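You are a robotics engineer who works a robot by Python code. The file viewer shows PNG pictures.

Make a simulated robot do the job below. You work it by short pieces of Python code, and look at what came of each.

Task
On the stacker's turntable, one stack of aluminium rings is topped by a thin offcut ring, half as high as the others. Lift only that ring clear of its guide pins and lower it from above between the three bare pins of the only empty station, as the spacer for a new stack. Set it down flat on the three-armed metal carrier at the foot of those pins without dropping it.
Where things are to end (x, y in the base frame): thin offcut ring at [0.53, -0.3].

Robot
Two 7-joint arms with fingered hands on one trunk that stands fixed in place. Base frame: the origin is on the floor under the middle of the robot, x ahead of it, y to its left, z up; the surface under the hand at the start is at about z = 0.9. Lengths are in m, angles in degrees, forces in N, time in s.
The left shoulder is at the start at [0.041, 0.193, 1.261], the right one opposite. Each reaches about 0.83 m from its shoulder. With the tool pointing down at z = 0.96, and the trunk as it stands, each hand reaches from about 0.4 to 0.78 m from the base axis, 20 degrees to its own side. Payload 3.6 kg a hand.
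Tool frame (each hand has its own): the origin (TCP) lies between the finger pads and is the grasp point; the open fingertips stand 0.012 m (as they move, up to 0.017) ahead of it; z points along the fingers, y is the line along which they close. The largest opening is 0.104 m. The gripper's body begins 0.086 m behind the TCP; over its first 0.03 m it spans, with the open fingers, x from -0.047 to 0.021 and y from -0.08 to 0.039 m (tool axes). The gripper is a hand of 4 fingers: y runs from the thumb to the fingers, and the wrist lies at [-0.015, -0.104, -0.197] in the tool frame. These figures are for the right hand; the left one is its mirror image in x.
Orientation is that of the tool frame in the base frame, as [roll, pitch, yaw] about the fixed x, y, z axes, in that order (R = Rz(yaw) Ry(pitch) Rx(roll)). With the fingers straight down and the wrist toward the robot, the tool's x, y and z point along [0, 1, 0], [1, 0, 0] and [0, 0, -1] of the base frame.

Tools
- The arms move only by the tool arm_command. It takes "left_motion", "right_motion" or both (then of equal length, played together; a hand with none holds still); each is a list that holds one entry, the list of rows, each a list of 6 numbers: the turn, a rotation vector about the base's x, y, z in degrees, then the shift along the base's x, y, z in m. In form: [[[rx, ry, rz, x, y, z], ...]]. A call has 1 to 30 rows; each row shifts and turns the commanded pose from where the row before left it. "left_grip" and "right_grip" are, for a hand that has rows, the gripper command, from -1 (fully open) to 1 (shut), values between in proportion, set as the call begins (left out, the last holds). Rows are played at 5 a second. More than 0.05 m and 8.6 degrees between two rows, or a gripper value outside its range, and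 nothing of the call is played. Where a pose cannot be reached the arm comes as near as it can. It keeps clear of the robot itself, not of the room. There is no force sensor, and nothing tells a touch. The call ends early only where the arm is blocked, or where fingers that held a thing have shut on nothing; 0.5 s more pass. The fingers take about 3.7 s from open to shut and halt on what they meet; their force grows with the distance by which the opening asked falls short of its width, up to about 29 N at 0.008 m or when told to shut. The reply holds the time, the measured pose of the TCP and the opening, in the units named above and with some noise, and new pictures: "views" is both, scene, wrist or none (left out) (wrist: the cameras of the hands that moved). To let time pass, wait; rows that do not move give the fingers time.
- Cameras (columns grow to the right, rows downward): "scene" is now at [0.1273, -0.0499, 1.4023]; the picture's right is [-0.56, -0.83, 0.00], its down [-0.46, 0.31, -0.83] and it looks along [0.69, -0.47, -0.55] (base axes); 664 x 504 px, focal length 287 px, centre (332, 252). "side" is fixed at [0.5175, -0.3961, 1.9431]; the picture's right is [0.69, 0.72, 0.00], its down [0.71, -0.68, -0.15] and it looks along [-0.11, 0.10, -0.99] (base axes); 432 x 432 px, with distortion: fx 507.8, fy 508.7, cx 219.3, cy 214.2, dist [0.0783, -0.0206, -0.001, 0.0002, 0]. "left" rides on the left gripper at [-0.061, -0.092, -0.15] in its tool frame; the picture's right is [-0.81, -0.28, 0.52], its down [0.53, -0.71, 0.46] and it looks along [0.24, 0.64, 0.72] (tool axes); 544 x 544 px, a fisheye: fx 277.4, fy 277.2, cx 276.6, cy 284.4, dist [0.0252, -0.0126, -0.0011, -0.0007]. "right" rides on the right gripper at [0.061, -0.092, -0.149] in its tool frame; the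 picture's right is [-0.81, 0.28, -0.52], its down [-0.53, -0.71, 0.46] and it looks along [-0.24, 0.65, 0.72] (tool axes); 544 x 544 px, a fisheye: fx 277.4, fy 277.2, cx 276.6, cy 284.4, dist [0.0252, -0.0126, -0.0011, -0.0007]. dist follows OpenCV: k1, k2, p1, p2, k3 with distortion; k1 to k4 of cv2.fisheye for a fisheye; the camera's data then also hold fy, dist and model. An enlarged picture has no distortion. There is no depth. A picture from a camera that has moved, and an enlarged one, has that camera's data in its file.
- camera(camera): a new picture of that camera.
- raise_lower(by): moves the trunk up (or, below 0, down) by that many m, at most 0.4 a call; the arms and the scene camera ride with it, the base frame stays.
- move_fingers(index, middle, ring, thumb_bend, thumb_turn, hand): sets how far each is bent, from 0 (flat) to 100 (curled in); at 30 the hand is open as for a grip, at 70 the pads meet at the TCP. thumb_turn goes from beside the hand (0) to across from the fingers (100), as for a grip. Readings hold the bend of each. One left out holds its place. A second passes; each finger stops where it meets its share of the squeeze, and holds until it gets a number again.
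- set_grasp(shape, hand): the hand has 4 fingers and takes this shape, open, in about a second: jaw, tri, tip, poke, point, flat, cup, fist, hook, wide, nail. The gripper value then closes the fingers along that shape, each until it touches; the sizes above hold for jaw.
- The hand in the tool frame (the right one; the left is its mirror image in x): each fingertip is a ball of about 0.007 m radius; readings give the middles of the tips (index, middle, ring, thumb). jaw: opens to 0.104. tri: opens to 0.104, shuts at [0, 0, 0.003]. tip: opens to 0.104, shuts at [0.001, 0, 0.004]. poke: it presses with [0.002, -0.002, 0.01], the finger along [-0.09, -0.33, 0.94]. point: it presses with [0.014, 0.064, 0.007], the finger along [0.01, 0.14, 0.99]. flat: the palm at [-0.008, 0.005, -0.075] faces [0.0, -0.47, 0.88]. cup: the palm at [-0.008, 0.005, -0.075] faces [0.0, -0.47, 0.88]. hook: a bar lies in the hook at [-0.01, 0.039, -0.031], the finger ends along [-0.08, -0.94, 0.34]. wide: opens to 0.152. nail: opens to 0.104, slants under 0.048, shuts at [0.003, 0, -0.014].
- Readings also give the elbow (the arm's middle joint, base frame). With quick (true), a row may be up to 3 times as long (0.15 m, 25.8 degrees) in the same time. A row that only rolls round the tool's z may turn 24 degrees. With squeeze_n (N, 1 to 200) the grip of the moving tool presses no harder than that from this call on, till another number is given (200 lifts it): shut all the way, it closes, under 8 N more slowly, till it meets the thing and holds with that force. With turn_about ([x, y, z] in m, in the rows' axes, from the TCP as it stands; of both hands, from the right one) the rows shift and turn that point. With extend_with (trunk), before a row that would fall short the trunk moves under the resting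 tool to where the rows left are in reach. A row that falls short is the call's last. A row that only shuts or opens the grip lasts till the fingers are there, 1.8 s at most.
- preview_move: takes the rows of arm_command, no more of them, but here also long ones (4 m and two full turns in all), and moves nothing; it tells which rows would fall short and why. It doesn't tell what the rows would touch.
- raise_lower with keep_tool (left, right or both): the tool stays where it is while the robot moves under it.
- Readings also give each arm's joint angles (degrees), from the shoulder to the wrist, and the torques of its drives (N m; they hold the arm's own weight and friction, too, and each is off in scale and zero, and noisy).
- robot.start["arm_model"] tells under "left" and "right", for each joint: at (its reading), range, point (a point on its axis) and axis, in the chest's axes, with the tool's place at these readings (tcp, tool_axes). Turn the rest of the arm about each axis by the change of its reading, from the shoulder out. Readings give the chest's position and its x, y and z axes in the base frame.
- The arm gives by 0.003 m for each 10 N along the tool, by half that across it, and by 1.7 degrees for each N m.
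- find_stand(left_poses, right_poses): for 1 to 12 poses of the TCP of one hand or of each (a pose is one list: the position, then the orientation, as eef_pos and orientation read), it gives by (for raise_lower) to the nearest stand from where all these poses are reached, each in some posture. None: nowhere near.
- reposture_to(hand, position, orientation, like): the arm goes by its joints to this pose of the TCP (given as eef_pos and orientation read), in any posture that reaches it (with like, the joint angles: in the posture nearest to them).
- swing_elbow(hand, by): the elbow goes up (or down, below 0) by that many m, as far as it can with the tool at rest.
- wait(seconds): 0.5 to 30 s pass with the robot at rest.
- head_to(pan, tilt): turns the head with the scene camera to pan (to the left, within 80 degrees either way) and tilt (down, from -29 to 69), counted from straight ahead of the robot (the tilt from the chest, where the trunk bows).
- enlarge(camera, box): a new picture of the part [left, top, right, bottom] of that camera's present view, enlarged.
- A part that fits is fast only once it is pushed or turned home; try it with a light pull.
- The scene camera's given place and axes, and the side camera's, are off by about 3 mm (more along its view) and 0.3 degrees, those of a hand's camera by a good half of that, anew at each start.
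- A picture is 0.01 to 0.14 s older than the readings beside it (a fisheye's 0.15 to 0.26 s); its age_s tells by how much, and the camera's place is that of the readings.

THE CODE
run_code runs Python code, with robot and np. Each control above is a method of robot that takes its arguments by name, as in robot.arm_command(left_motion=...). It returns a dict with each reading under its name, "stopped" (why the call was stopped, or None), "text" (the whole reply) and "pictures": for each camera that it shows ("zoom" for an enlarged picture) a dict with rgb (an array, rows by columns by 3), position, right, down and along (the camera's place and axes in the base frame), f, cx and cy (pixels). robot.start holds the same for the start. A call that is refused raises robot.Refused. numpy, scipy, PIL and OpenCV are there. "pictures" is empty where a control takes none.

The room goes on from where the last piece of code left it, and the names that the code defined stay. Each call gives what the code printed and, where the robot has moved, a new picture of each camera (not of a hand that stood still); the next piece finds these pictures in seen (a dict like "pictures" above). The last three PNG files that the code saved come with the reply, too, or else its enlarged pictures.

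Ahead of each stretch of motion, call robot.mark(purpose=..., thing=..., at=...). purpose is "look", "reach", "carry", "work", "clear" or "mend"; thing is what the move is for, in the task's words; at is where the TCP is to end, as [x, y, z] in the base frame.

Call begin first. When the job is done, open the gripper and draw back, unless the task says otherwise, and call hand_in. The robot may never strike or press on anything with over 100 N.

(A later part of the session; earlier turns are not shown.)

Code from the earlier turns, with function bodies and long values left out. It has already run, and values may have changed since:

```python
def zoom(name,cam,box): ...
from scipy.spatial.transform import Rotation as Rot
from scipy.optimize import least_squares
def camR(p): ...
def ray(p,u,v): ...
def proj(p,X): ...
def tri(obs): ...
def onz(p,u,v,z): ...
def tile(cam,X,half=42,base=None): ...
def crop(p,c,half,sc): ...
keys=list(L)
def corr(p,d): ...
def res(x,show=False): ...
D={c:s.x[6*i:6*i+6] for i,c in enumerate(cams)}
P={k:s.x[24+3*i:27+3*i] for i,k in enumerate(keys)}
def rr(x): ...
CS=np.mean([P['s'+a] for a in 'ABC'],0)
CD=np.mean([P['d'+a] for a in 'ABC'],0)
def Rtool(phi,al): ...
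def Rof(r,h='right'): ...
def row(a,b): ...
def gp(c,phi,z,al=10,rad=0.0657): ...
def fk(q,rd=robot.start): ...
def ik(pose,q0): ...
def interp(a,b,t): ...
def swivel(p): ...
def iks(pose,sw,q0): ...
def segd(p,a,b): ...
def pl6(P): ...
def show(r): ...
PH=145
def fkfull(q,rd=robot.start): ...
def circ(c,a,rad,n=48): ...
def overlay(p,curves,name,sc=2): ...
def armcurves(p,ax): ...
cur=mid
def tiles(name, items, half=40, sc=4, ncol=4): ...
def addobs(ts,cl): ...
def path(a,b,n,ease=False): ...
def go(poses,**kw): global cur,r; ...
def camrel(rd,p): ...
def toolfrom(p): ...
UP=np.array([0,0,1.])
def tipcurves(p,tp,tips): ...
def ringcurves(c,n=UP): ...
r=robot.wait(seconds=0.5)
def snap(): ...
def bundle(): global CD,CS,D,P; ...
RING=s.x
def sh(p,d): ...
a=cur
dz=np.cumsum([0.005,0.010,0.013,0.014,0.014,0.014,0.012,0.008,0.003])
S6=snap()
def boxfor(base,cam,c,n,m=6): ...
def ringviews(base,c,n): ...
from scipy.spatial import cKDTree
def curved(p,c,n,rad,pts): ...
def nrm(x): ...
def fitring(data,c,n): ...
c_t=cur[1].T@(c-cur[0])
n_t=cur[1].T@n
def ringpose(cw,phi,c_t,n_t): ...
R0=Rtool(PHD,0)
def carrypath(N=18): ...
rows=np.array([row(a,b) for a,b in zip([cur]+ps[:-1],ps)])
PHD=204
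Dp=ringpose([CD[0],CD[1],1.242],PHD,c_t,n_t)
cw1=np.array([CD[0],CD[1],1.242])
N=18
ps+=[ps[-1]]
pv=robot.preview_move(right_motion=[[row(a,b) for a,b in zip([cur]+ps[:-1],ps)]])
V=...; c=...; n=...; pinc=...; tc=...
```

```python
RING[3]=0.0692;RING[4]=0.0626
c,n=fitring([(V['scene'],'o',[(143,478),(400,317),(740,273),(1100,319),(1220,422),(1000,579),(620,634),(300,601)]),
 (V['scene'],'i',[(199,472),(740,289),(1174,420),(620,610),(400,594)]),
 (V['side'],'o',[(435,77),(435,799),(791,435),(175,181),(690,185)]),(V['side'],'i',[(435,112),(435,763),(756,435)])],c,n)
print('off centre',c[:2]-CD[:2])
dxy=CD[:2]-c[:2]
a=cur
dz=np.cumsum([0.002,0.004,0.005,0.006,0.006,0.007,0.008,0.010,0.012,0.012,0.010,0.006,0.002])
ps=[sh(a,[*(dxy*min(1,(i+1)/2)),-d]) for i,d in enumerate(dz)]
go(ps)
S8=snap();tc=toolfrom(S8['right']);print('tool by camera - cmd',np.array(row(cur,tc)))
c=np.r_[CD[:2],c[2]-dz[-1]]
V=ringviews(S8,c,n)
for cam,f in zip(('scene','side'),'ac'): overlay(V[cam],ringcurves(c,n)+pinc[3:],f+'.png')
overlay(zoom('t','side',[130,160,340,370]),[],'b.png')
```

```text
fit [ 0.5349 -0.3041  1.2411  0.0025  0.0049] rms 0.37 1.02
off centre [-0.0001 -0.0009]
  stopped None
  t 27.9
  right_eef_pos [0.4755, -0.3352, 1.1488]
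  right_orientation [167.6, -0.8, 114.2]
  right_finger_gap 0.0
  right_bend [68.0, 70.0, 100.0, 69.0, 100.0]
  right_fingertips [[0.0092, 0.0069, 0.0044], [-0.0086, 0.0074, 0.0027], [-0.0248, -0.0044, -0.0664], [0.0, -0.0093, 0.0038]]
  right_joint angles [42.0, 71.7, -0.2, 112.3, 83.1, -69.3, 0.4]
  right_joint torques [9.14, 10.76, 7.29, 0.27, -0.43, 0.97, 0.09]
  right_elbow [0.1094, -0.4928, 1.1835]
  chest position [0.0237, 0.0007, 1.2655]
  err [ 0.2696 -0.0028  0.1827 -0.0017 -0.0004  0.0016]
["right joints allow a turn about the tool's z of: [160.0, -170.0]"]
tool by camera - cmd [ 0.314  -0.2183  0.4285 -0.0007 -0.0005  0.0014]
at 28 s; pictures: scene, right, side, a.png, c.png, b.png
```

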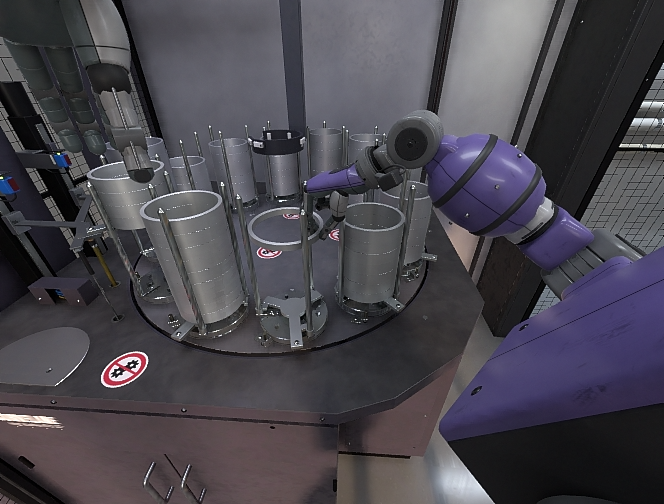

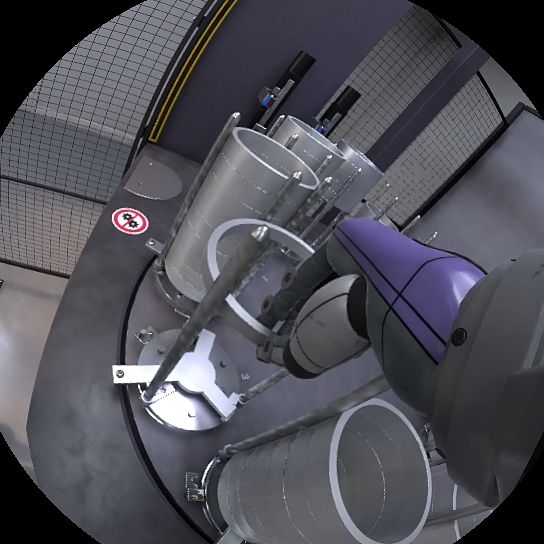

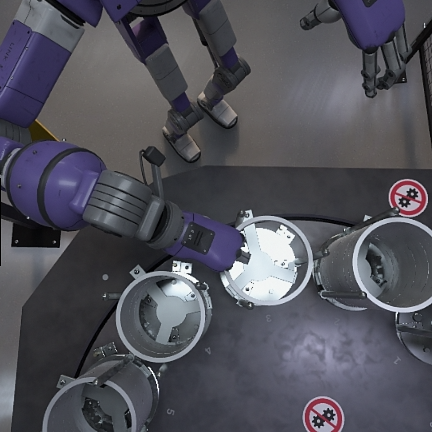

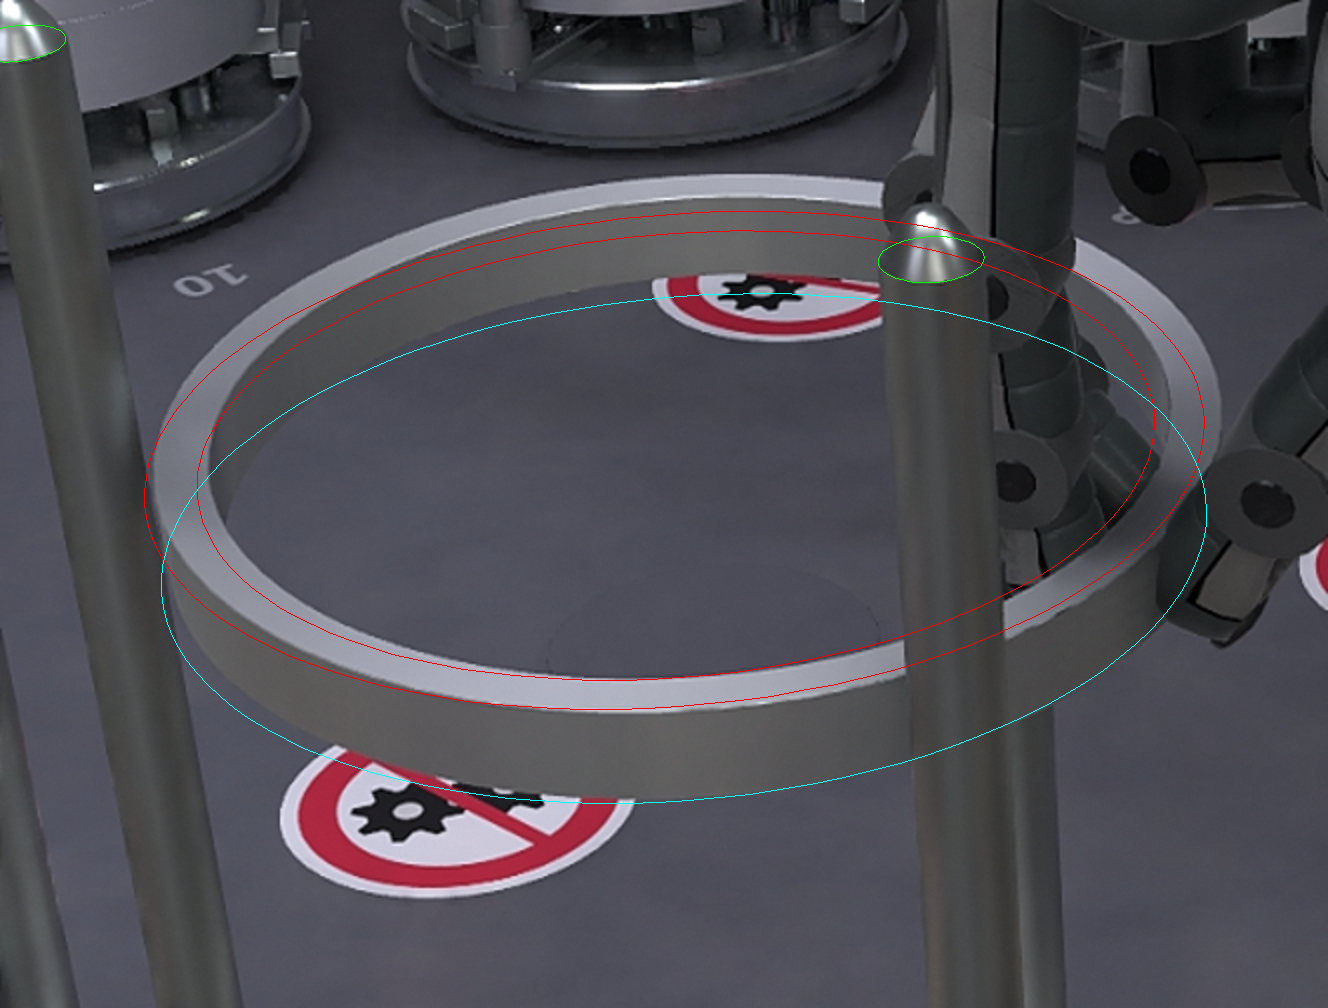

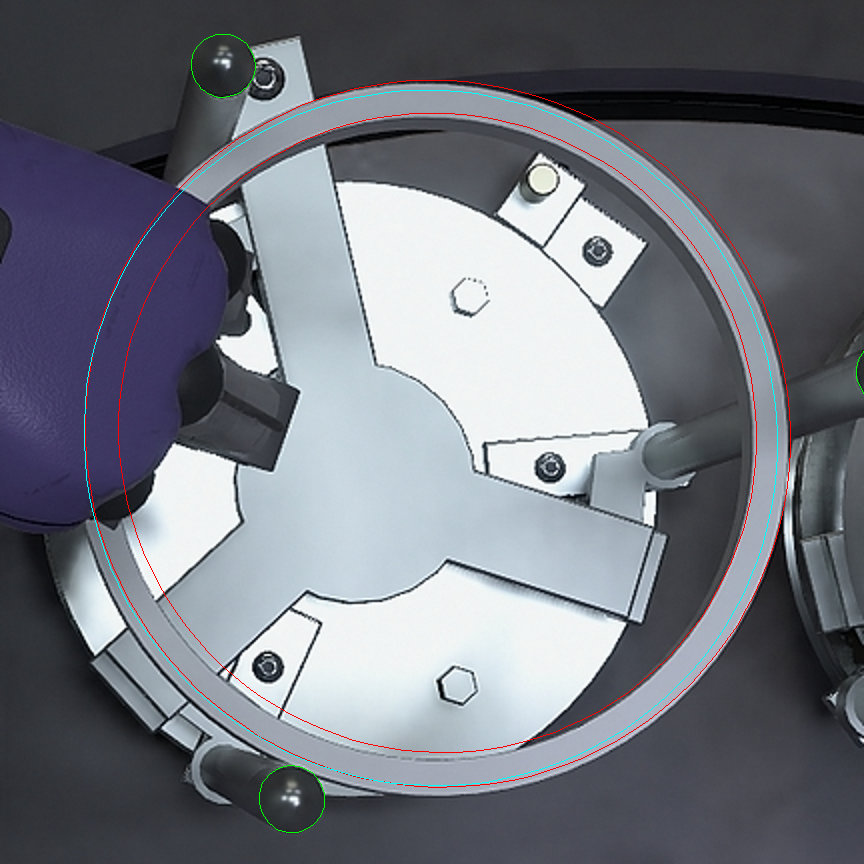

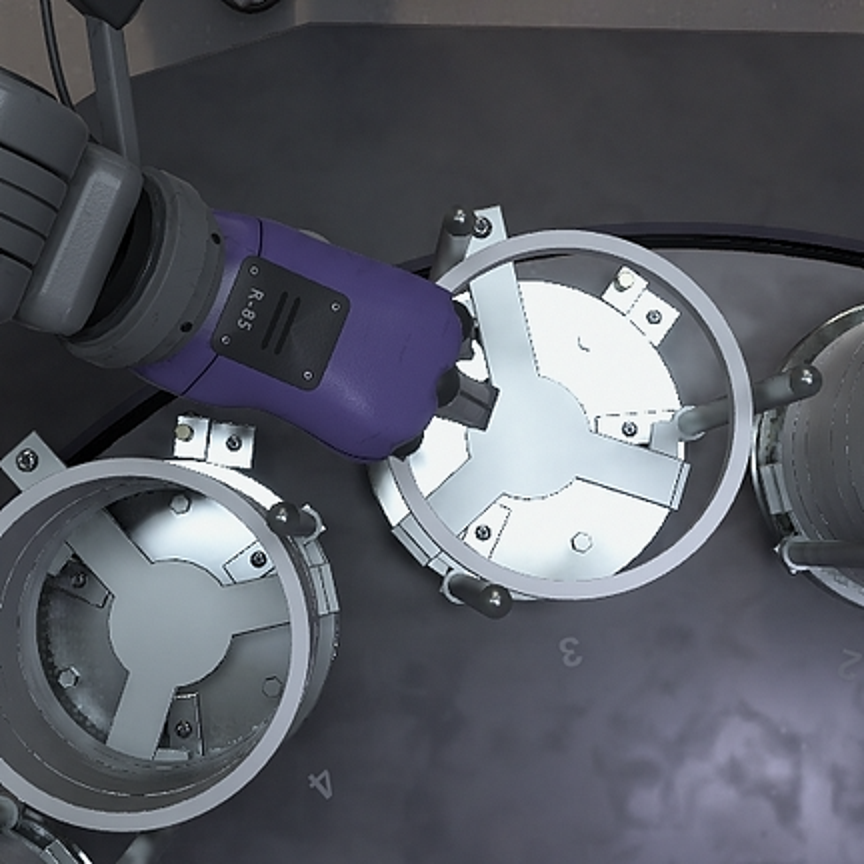

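```python
c,n=fitring([(V['scene'],'o',[(153,480),(400,242),(745,173),(1100,253),(1221,410),(1050,620),(620,713),(300,655)]),
 (V['scene'],'i',[(208,465),(745,196),(1170,405),(620,679),(400,650)]),
 (V['side'],'o',[(435,85),(440,795),(786,440),(178,189),(600,127)]),(V['side'],'i',[(435,119),(440,760),(751,440)])],c,n)
print('off centre',c[:2]-CD[:2],'tilt in hand axes',np.degrees(Rtool(PHD,0).T@n)[:2])
def gaps(c,n):
    pts=np.r_[circ(c,n,RING[3],720),circ(c-0.0133*n,n,RING[3],720)]
    return {k:round(float(np.linalg.norm(pts[:,:2]-P[k][:2],axis=1).min()-0.0059),4) for k in ('dA','dB','dC')}
print(gaps(c,n),'mid centre off',(c-0.0066*n)[:2]-CD[:2])
ZC=P['dscrew'][2]
cv=[(circ(np.r_[CD[:2],ZC],UP,rad,120),col) for rad,col in ((0.0692,'red'),(0.0626,'red'),(0.029,'yellow'))]+[(circ(np.r_[P[k][:2],z],UP,0.0059),'lime') for k in ('dA','dB','dC') for z in (ZC,1.0,1.05)]
overlay(corr(zoom('t','side',[208,215,308,315]),D['side']),cv,'a.png')
overlay(corr(zoom('t','scene',[240,275,345,355]),D['scene']),cv,'b.png')
```

```text
fit [ 0.5345 -0.305   1.1531 -0.0385  0.0291] rms 0.39 0.85
off centre [-0.0004 -0.0018] tilt in hand axes [ 2.4202 -1.3349]
{'dA': 0.0021, 'dB': 0.0002, 'dC': 0.0038} mid centre off [-0.0002 -0.002 ]
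at 28 s; pictures: a.png, b.png
```

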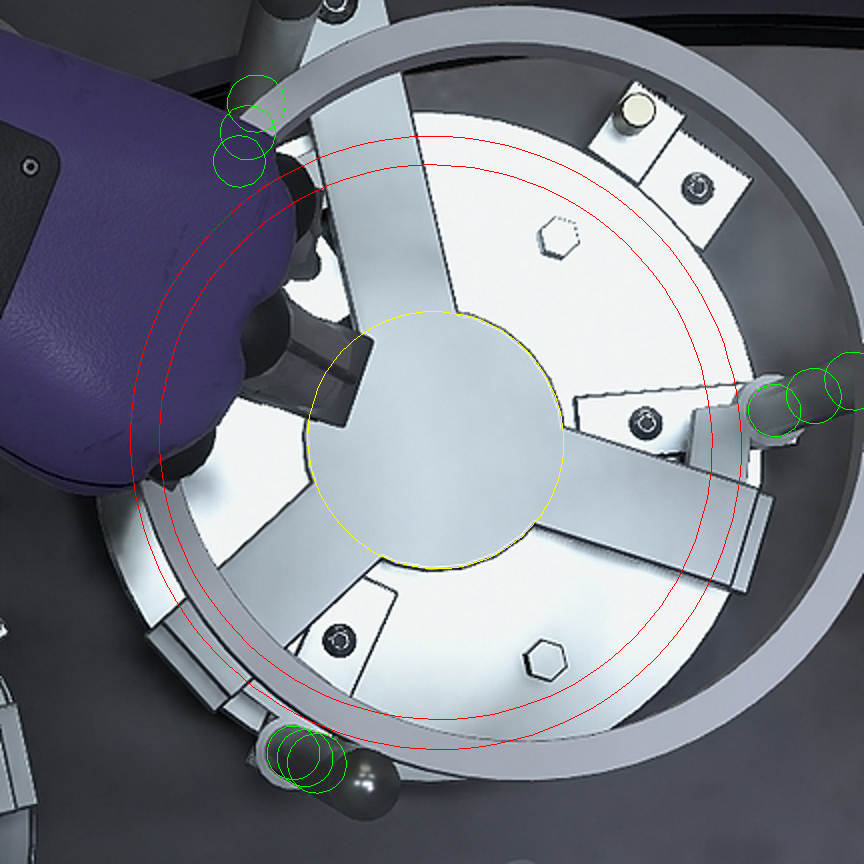

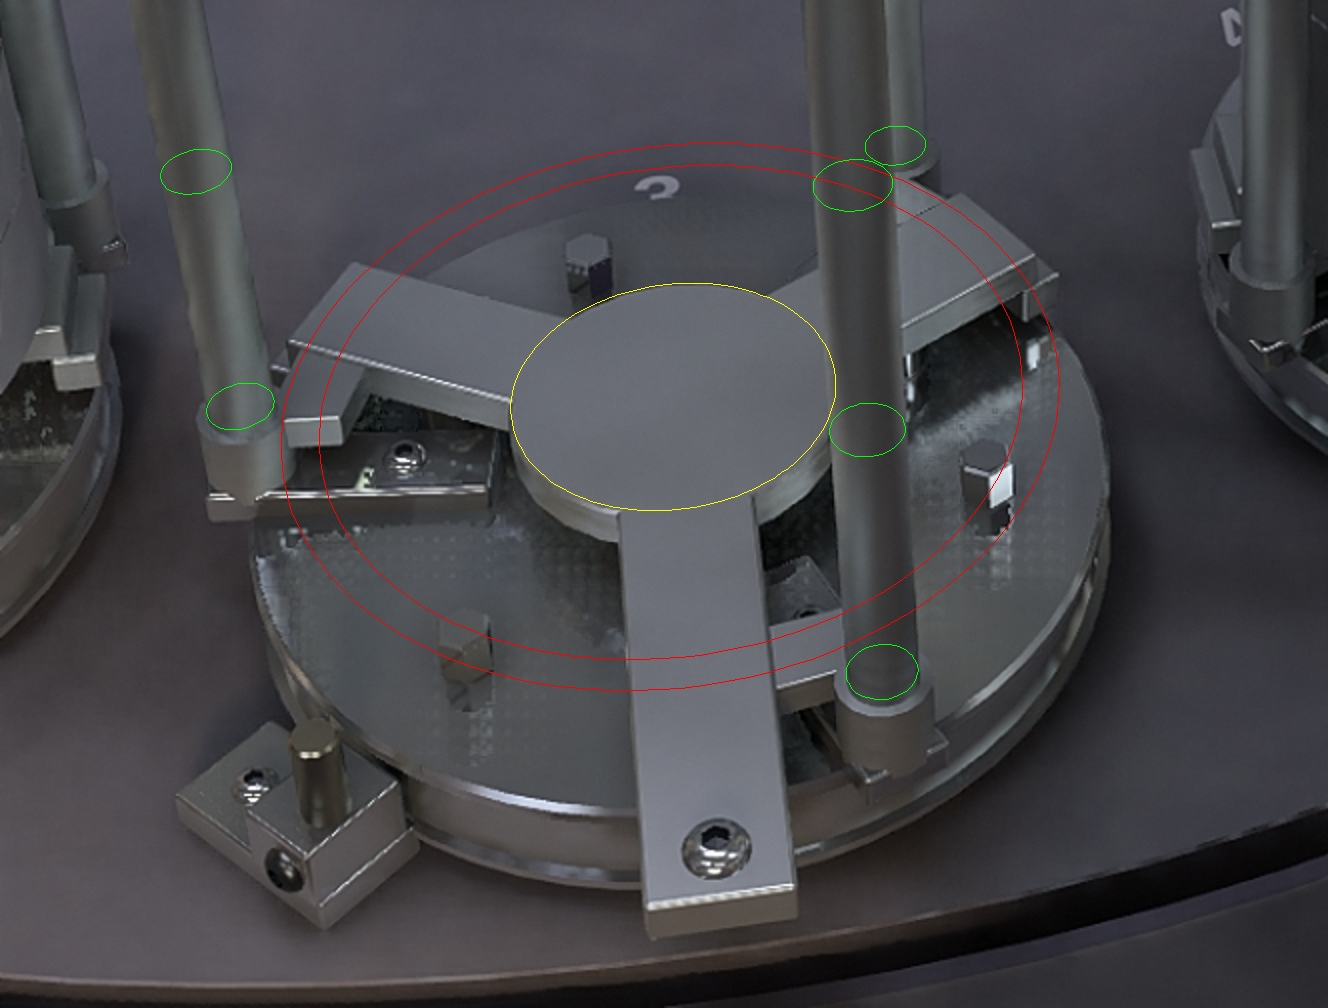

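```python
dxy=CD[:2]-(c-0.0066*n)[:2]
a=cur
dz=np.cumsum([0.001,0.004,0.007,0.010,0.011,0.011,0.011,0.011,0.011,0.009,0.006,0.002])
ps=[sh(a,[*(dxy*min(1,(i+1)/1.5)),-d]) for i,d in enumerate(dz)]
go(ps)
S8=snap();tc=toolfrom(S8['right']);print('tool by camera - cmd',np.array(row(cur,tc)))
c=c+np.r_[dxy,-dz[-1]]
V=ringviews(S8,c,n)
for cam,f in zip(('scene','side'),'ac'): overlay(V[cam],ringcurves(c,n)+pinc[3:],f+'.png')
overlay(zoom('t','side',[110,150,330,370]),[],'b.png')
```

```text
stopped None
  t 30.6
  right_eef_pos [0.4781, -0.3324, 1.0525]
  right_orientation [167.6, -0.8, 114.1]
  right_finger_gap 0.0
  right_bend [68.0, 70.0, 100.0, 69.0, 100.0]
  right_fingertips [[0.0092, 0.0069, 0.0044], [-0.0086, 0.0071, 0.0035], [-0.0248, -0.0044, -0.0664], [0.0, -0.0093, 0.0038]]
  right_joint angles [24.5, 66.6, 3.7, 113.1, 75.5, -58.8, -3.5]
  right_joint torques [8.48, 11.09, 7.72, 2.05, -0.07, 1.09, 0.08]
  right_elbow [0.0844, -0.4783, 1.1414]
  chest position [0.024, 0.0005, 1.2655]
  err [ 0.2696 -0.0031  0.0827  0.0007  0.0004 -0.0007]
["right joints allow a turn about the tool's z of: [150.0, -170.0]"]
tool by camera - cmd [ 0.3666 -0.167   0.3563  0.0012 -0.0002  0.0008]
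at 31 s; pictures: scene, right, side, a.png, c.png, b.png
```

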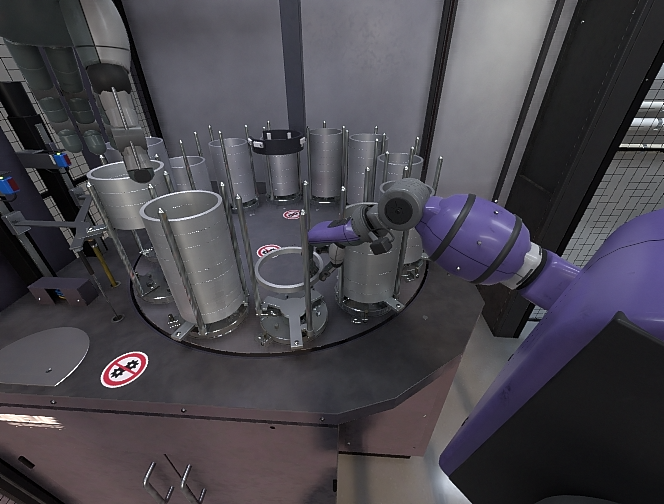

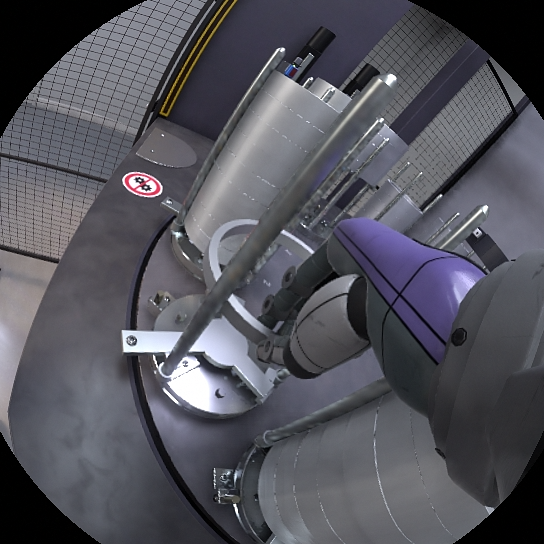

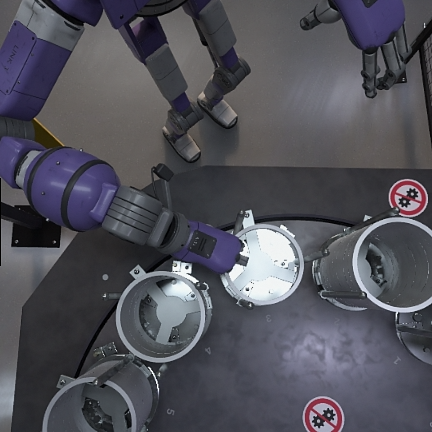

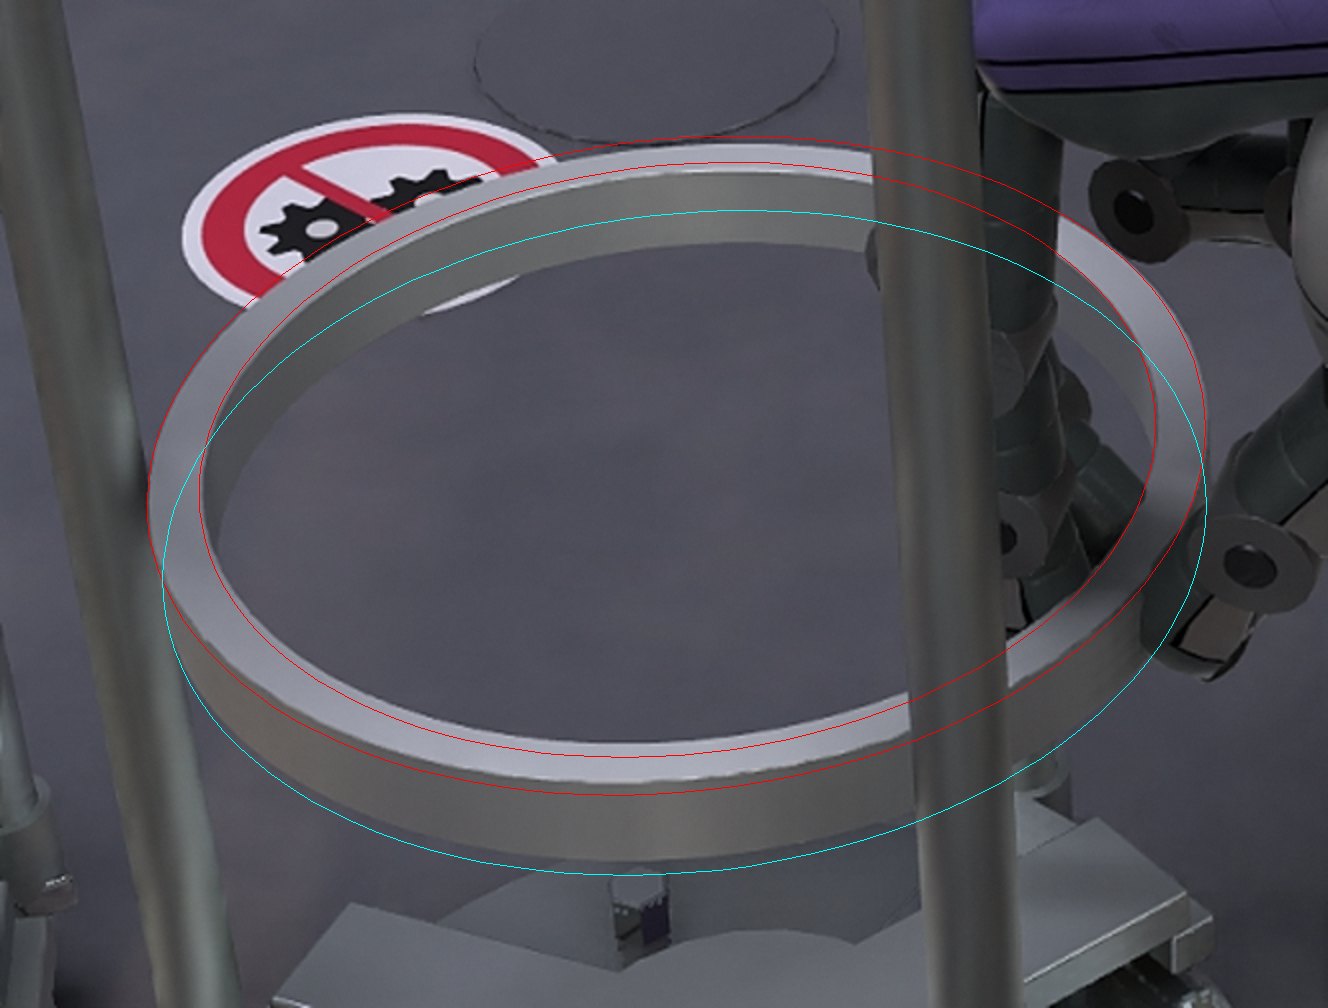

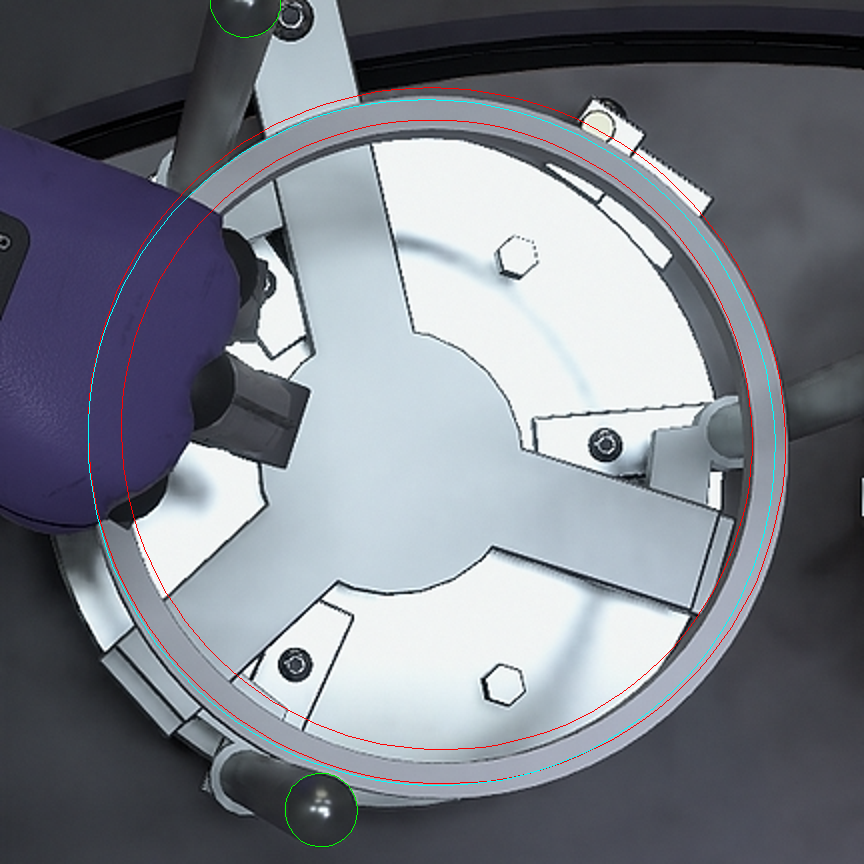

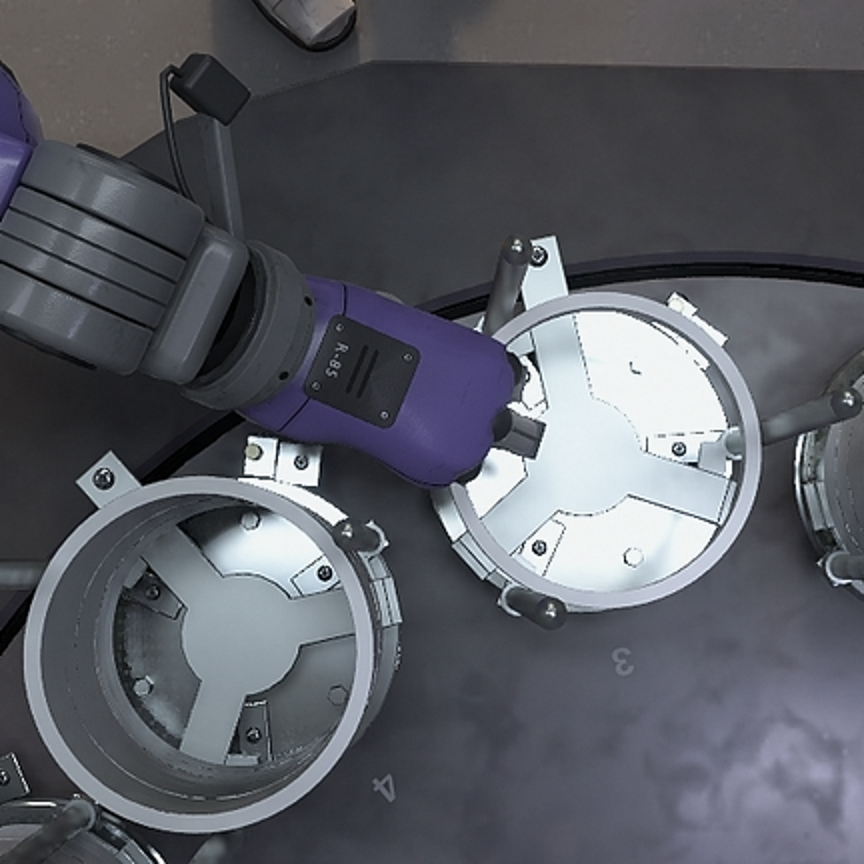

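```python
c,n=fitring([(V['scene'],'o',[(148,510),(400,217),(735,143),(1100,243),(1207,425),(1100,627),(620,783),(300,713)]),
 (V['scene'],'i',[(203,490),(735,171),(1157,420),(620,743),(400,706)]),
 (V['side'],'o',[(435,98),(440,795),(784,445),(186,198),(600,142)]),(V['side'],'i',[(435,130),(440,762),(751,445)])],c,n)
print('off centre',c[:2]-CD[:2],'tilt in hand axes',np.degrees(Rtool(PHD,0).T@n)[:2],gaps(c,n))
def levelled(c,n,ctarget,frac=1.0):
    ax=np.cross(n,UP);Rr=Rot.from_rotvec(ax*frac).as_matrix()
    return (np.array(ctarget)+Rr@(cur[0]-c),Rr@cur[1])
a=cur;b=levelled(c,n,np.r_[CD[:2],c[2]])
tot=c[2]-(ZC+0.0133+0.009)
st=np.array([0.001,0.004,0.007,0.010,0.011,0.011,0.011,0.011,0.010,0.007,0.004,0.002]);dz=np.cumsum(st)*tot/st.sum();print(tot,row(a,b))
ps=[sh(interp(a,b,min(1,(i+1)/2)),[0,0,-d]) for i,d in enumerate(dz)]
go(ps)
S8=snap();tc=toolfrom(S8['right']);print('tool by camera - cmd',np.array(row(cur,tc)))
c=np.r_[CD[:2],c[2]-tot];n=UP
V=ringviews(S8,c,n)
for cam,f in zip(('scene','side'),'ac'): overlay(V[cam],ringcurves(c,n)+pinc[3:],f+'.png')
```

```text
fit [ 0.5362 -0.3045  1.0578 -0.0206  0.0144] rms 0.24 0.64
off centre [ 0.0013 -0.0013] tilt in hand axes [ 1.2344 -0.7449] {'dA': 0.0037, 'dB': 0.0003, 'dC': 0.0023}
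0.0902309649328289 [0.8247215681003982, 1.1825824146704091, 2.592239262946968e-15, -0.0013534127168838284, 0.001313971576227424, 0.0008084692166050456]
  stopped None
  t 33.4
  right_eef_pos [0.4749, -0.3313, 0.9648]
  right_orientation [168.5, -1.5, 114.2]
  right_finger_gap 0.0
  right_bend [68.0, 70.0, 100.0, 69.0, 100.0]
  right_fingertips [[0.0092, 0.0069, 0.0044], [-0.0086, 0.0071, 0.0035], [-0.0248, -0.0044, -0.0664], [0.0, -0.0093, 0.0038]]
  right_joint angles [18.5, 60.4, -0.6, 108.4, 70.3, -51.0, -9.5]
  right_joint torques [7.57, 10.43, 7.06, 3.28, 0.07, 1.09, 0.05]
  right_elbow [0.0723, -0.4647, 1.1051]
  chest position [0.0239, 0.0005, 1.2655]
  err [-0.2817 -0.0796  0.2005 -0.0011  0.0002  0.001 ]
["right joints allow a turn about the tool's z of: [100.0, -170.0]"]
tool by camera - cmd [-0.1839 -0.161   0.3388  0.0006  0.0004  0.001 ]
at 33 s; pictures: scene, right, side, a.png, c.png
```

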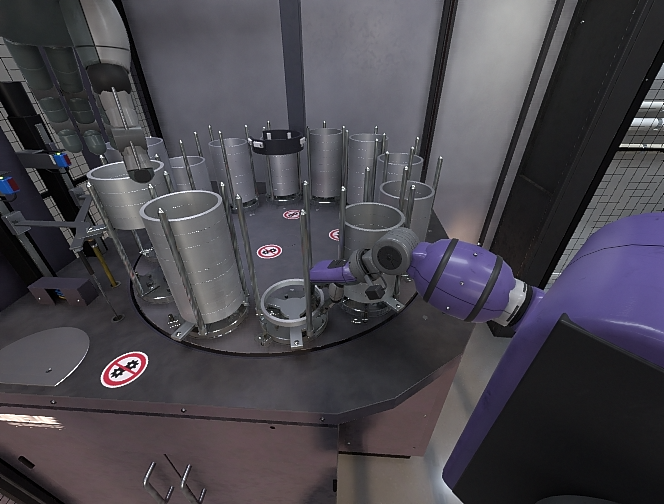

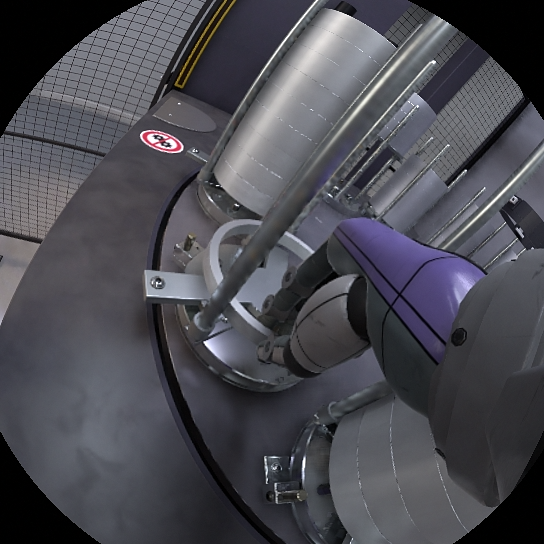

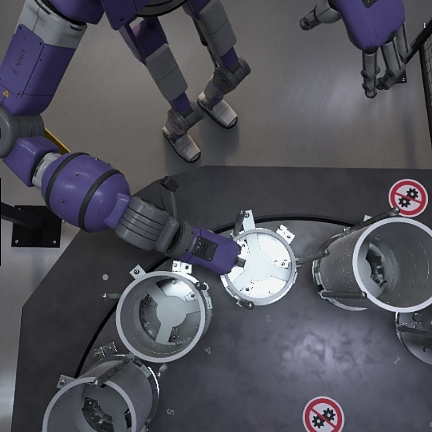

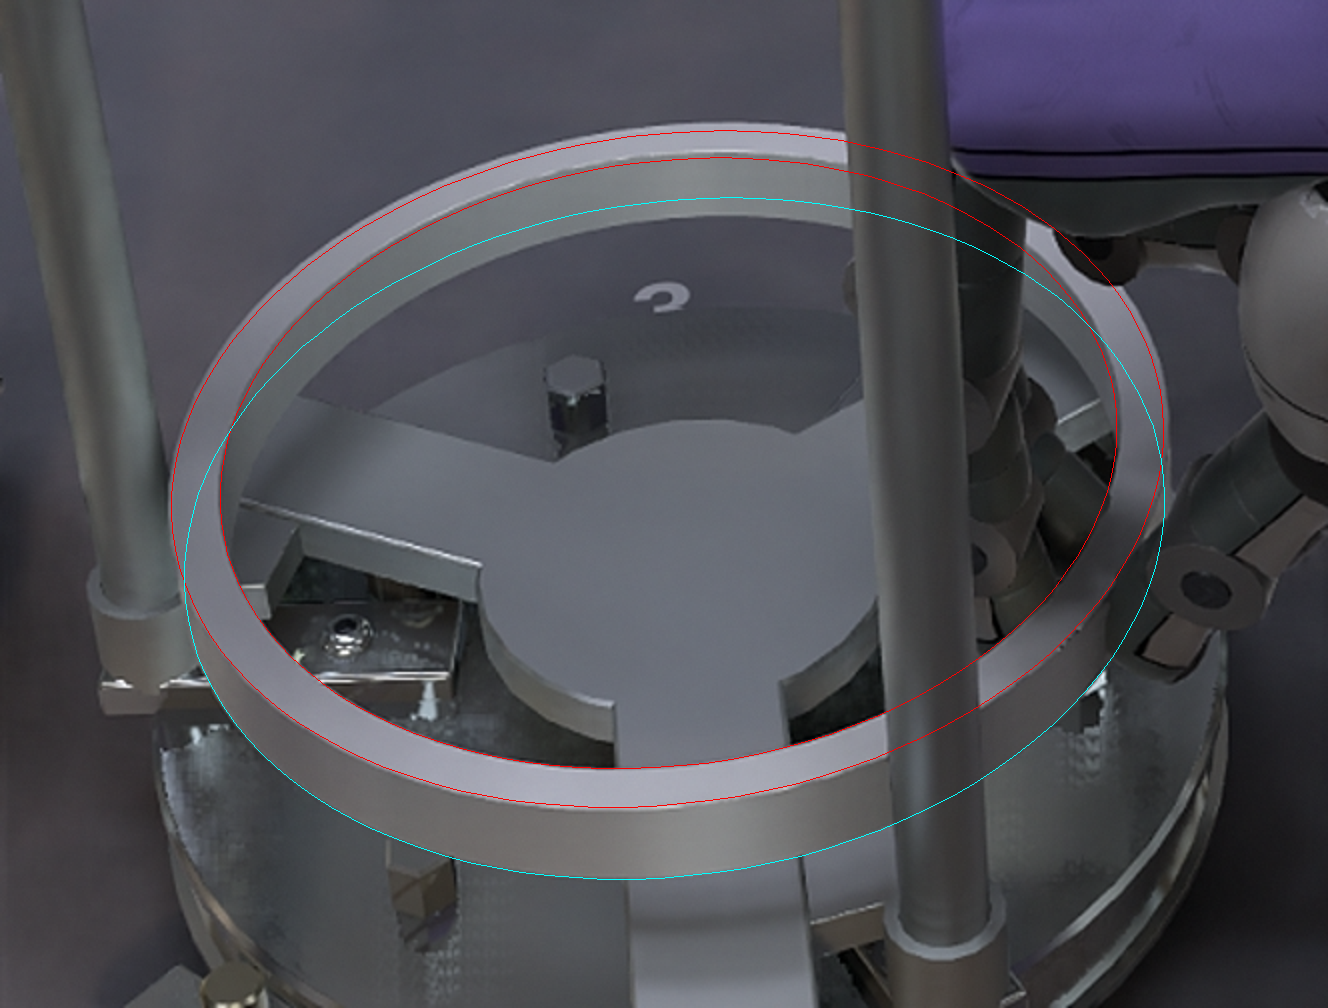

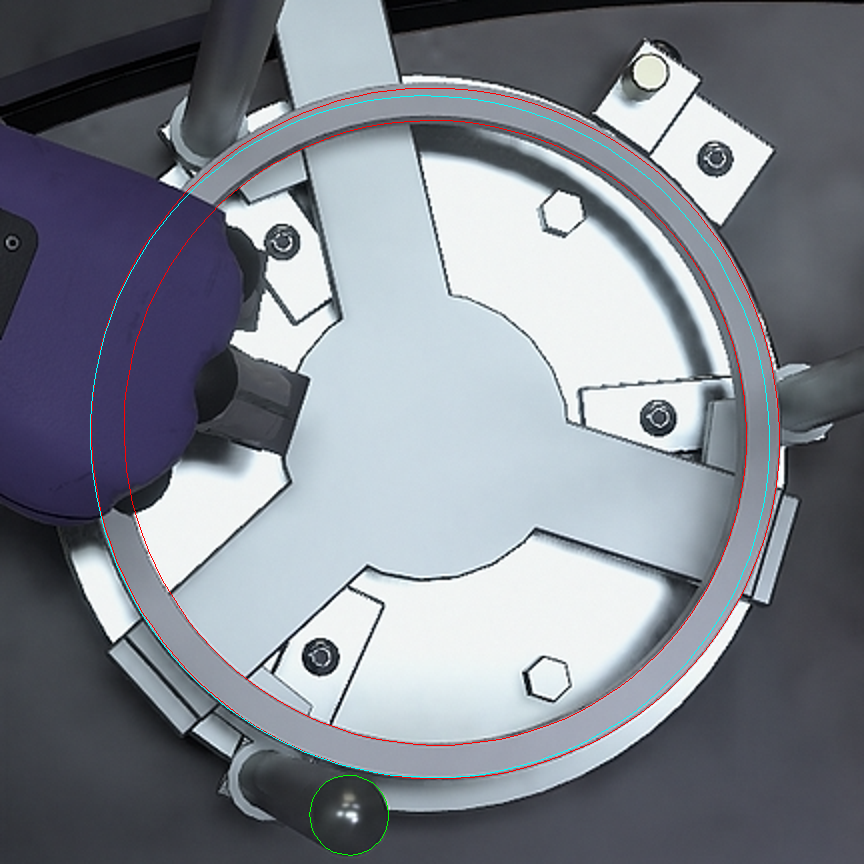

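```python
c,n=fitring([(V['scene'],'o',[(169,505),(400,203),(725,122),(1168,425),(1100,612),(610,810),(300,721)]),
 (V['scene'],'i',[(220,490),(725,151),(1119,425),(610,768),(400,724)]),
 (V['side'],'o',[(435,84),(440,777),(780,432),(184,190),(600,125)]),(V['side'],'i',[(435,116),(440,743),(747,432)])],c,n)
print('off centre',c[:2]-CD[:2],'tilt in hand axes',np.degrees(Rtool(PHD,0).T@n)[:2],gaps(c,n))
a=cur;b=levelled(c,n,np.r_[CD[:2],ZC+0.0133-0.001]);print(row(a,b))
go([interp(a,b,t) for t in (0.25,0.55,0.78,0.92,1.0)])
S9=snap();tc=toolfrom(S9['right']);print('tool by camera - cmd',np.array(row(cur,tc)))
c=np.r_[CD[:2],ZC+0.0133];n=UP
V=ringviews(S9,c,n)
for cam,f in zip(('scene','side'),'ac'): overlay(V[cam],ringcurves(c,n)[:2],f+'.png')
overlay(zoom('t','right',[160,205,330,375]),[],'b.png')
```

```text
fit [ 0.5342 -0.303   0.9688 -0.0167 -0.0054] rms 0.3 0.65
off centre [-0.0008  0.0002] tilt in hand axes [ 0.1072 -1.0005] {'dA': 0.0014, 'dB': 0.0027, 'dC': 0.0023}
[-0.3089798713073569, 0.9576092027578533, -8.53769678088579e-15, 0.0007208897922829638, -0.0002683138238130933, -0.010054971471280205]
  stopped None
  t 34.6
  right_eef_pos [0.4761, -0.3323, 0.9546]
  right_orientation [169.5, -1.7, 114.1]
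  right_finger_gap 0.0
  right_bend [68.0, 70.0, 100.0, 69.0, 100.0]
  right_fingertips [[0.0092, 0.0069, 0.0044], [-0.0086, 0.0071, 0.0035], [-0.0248, -0.0044, -0.0664], [0.0, -0.0093, 0.0038]]
  right_joint angles [19.7, 59.7, -2.3, 106.9, 70.1, -51.3, -10.1]
  right_joint torques [8.17, 10.42, 7.28, 3.89, 0.07, 1.05, 0.12]
  right_elbow [0.0754, -0.4621, 1.1015]
  chest position [0.024, 0.0004, 1.2655]
  err [-0.1964 -0.0423  0.1328 -0.0006 -0.0005  0.0009]
["right joints allow a turn about the tool's z of: [100.0, -170.0]"]
tool by camera - cmd [ 0.0214 -0.052   0.2503  0.0003 -0.0005  0.0022]
at 35 s; pictures: scene, right, side, a.png, c.png, b.png
```

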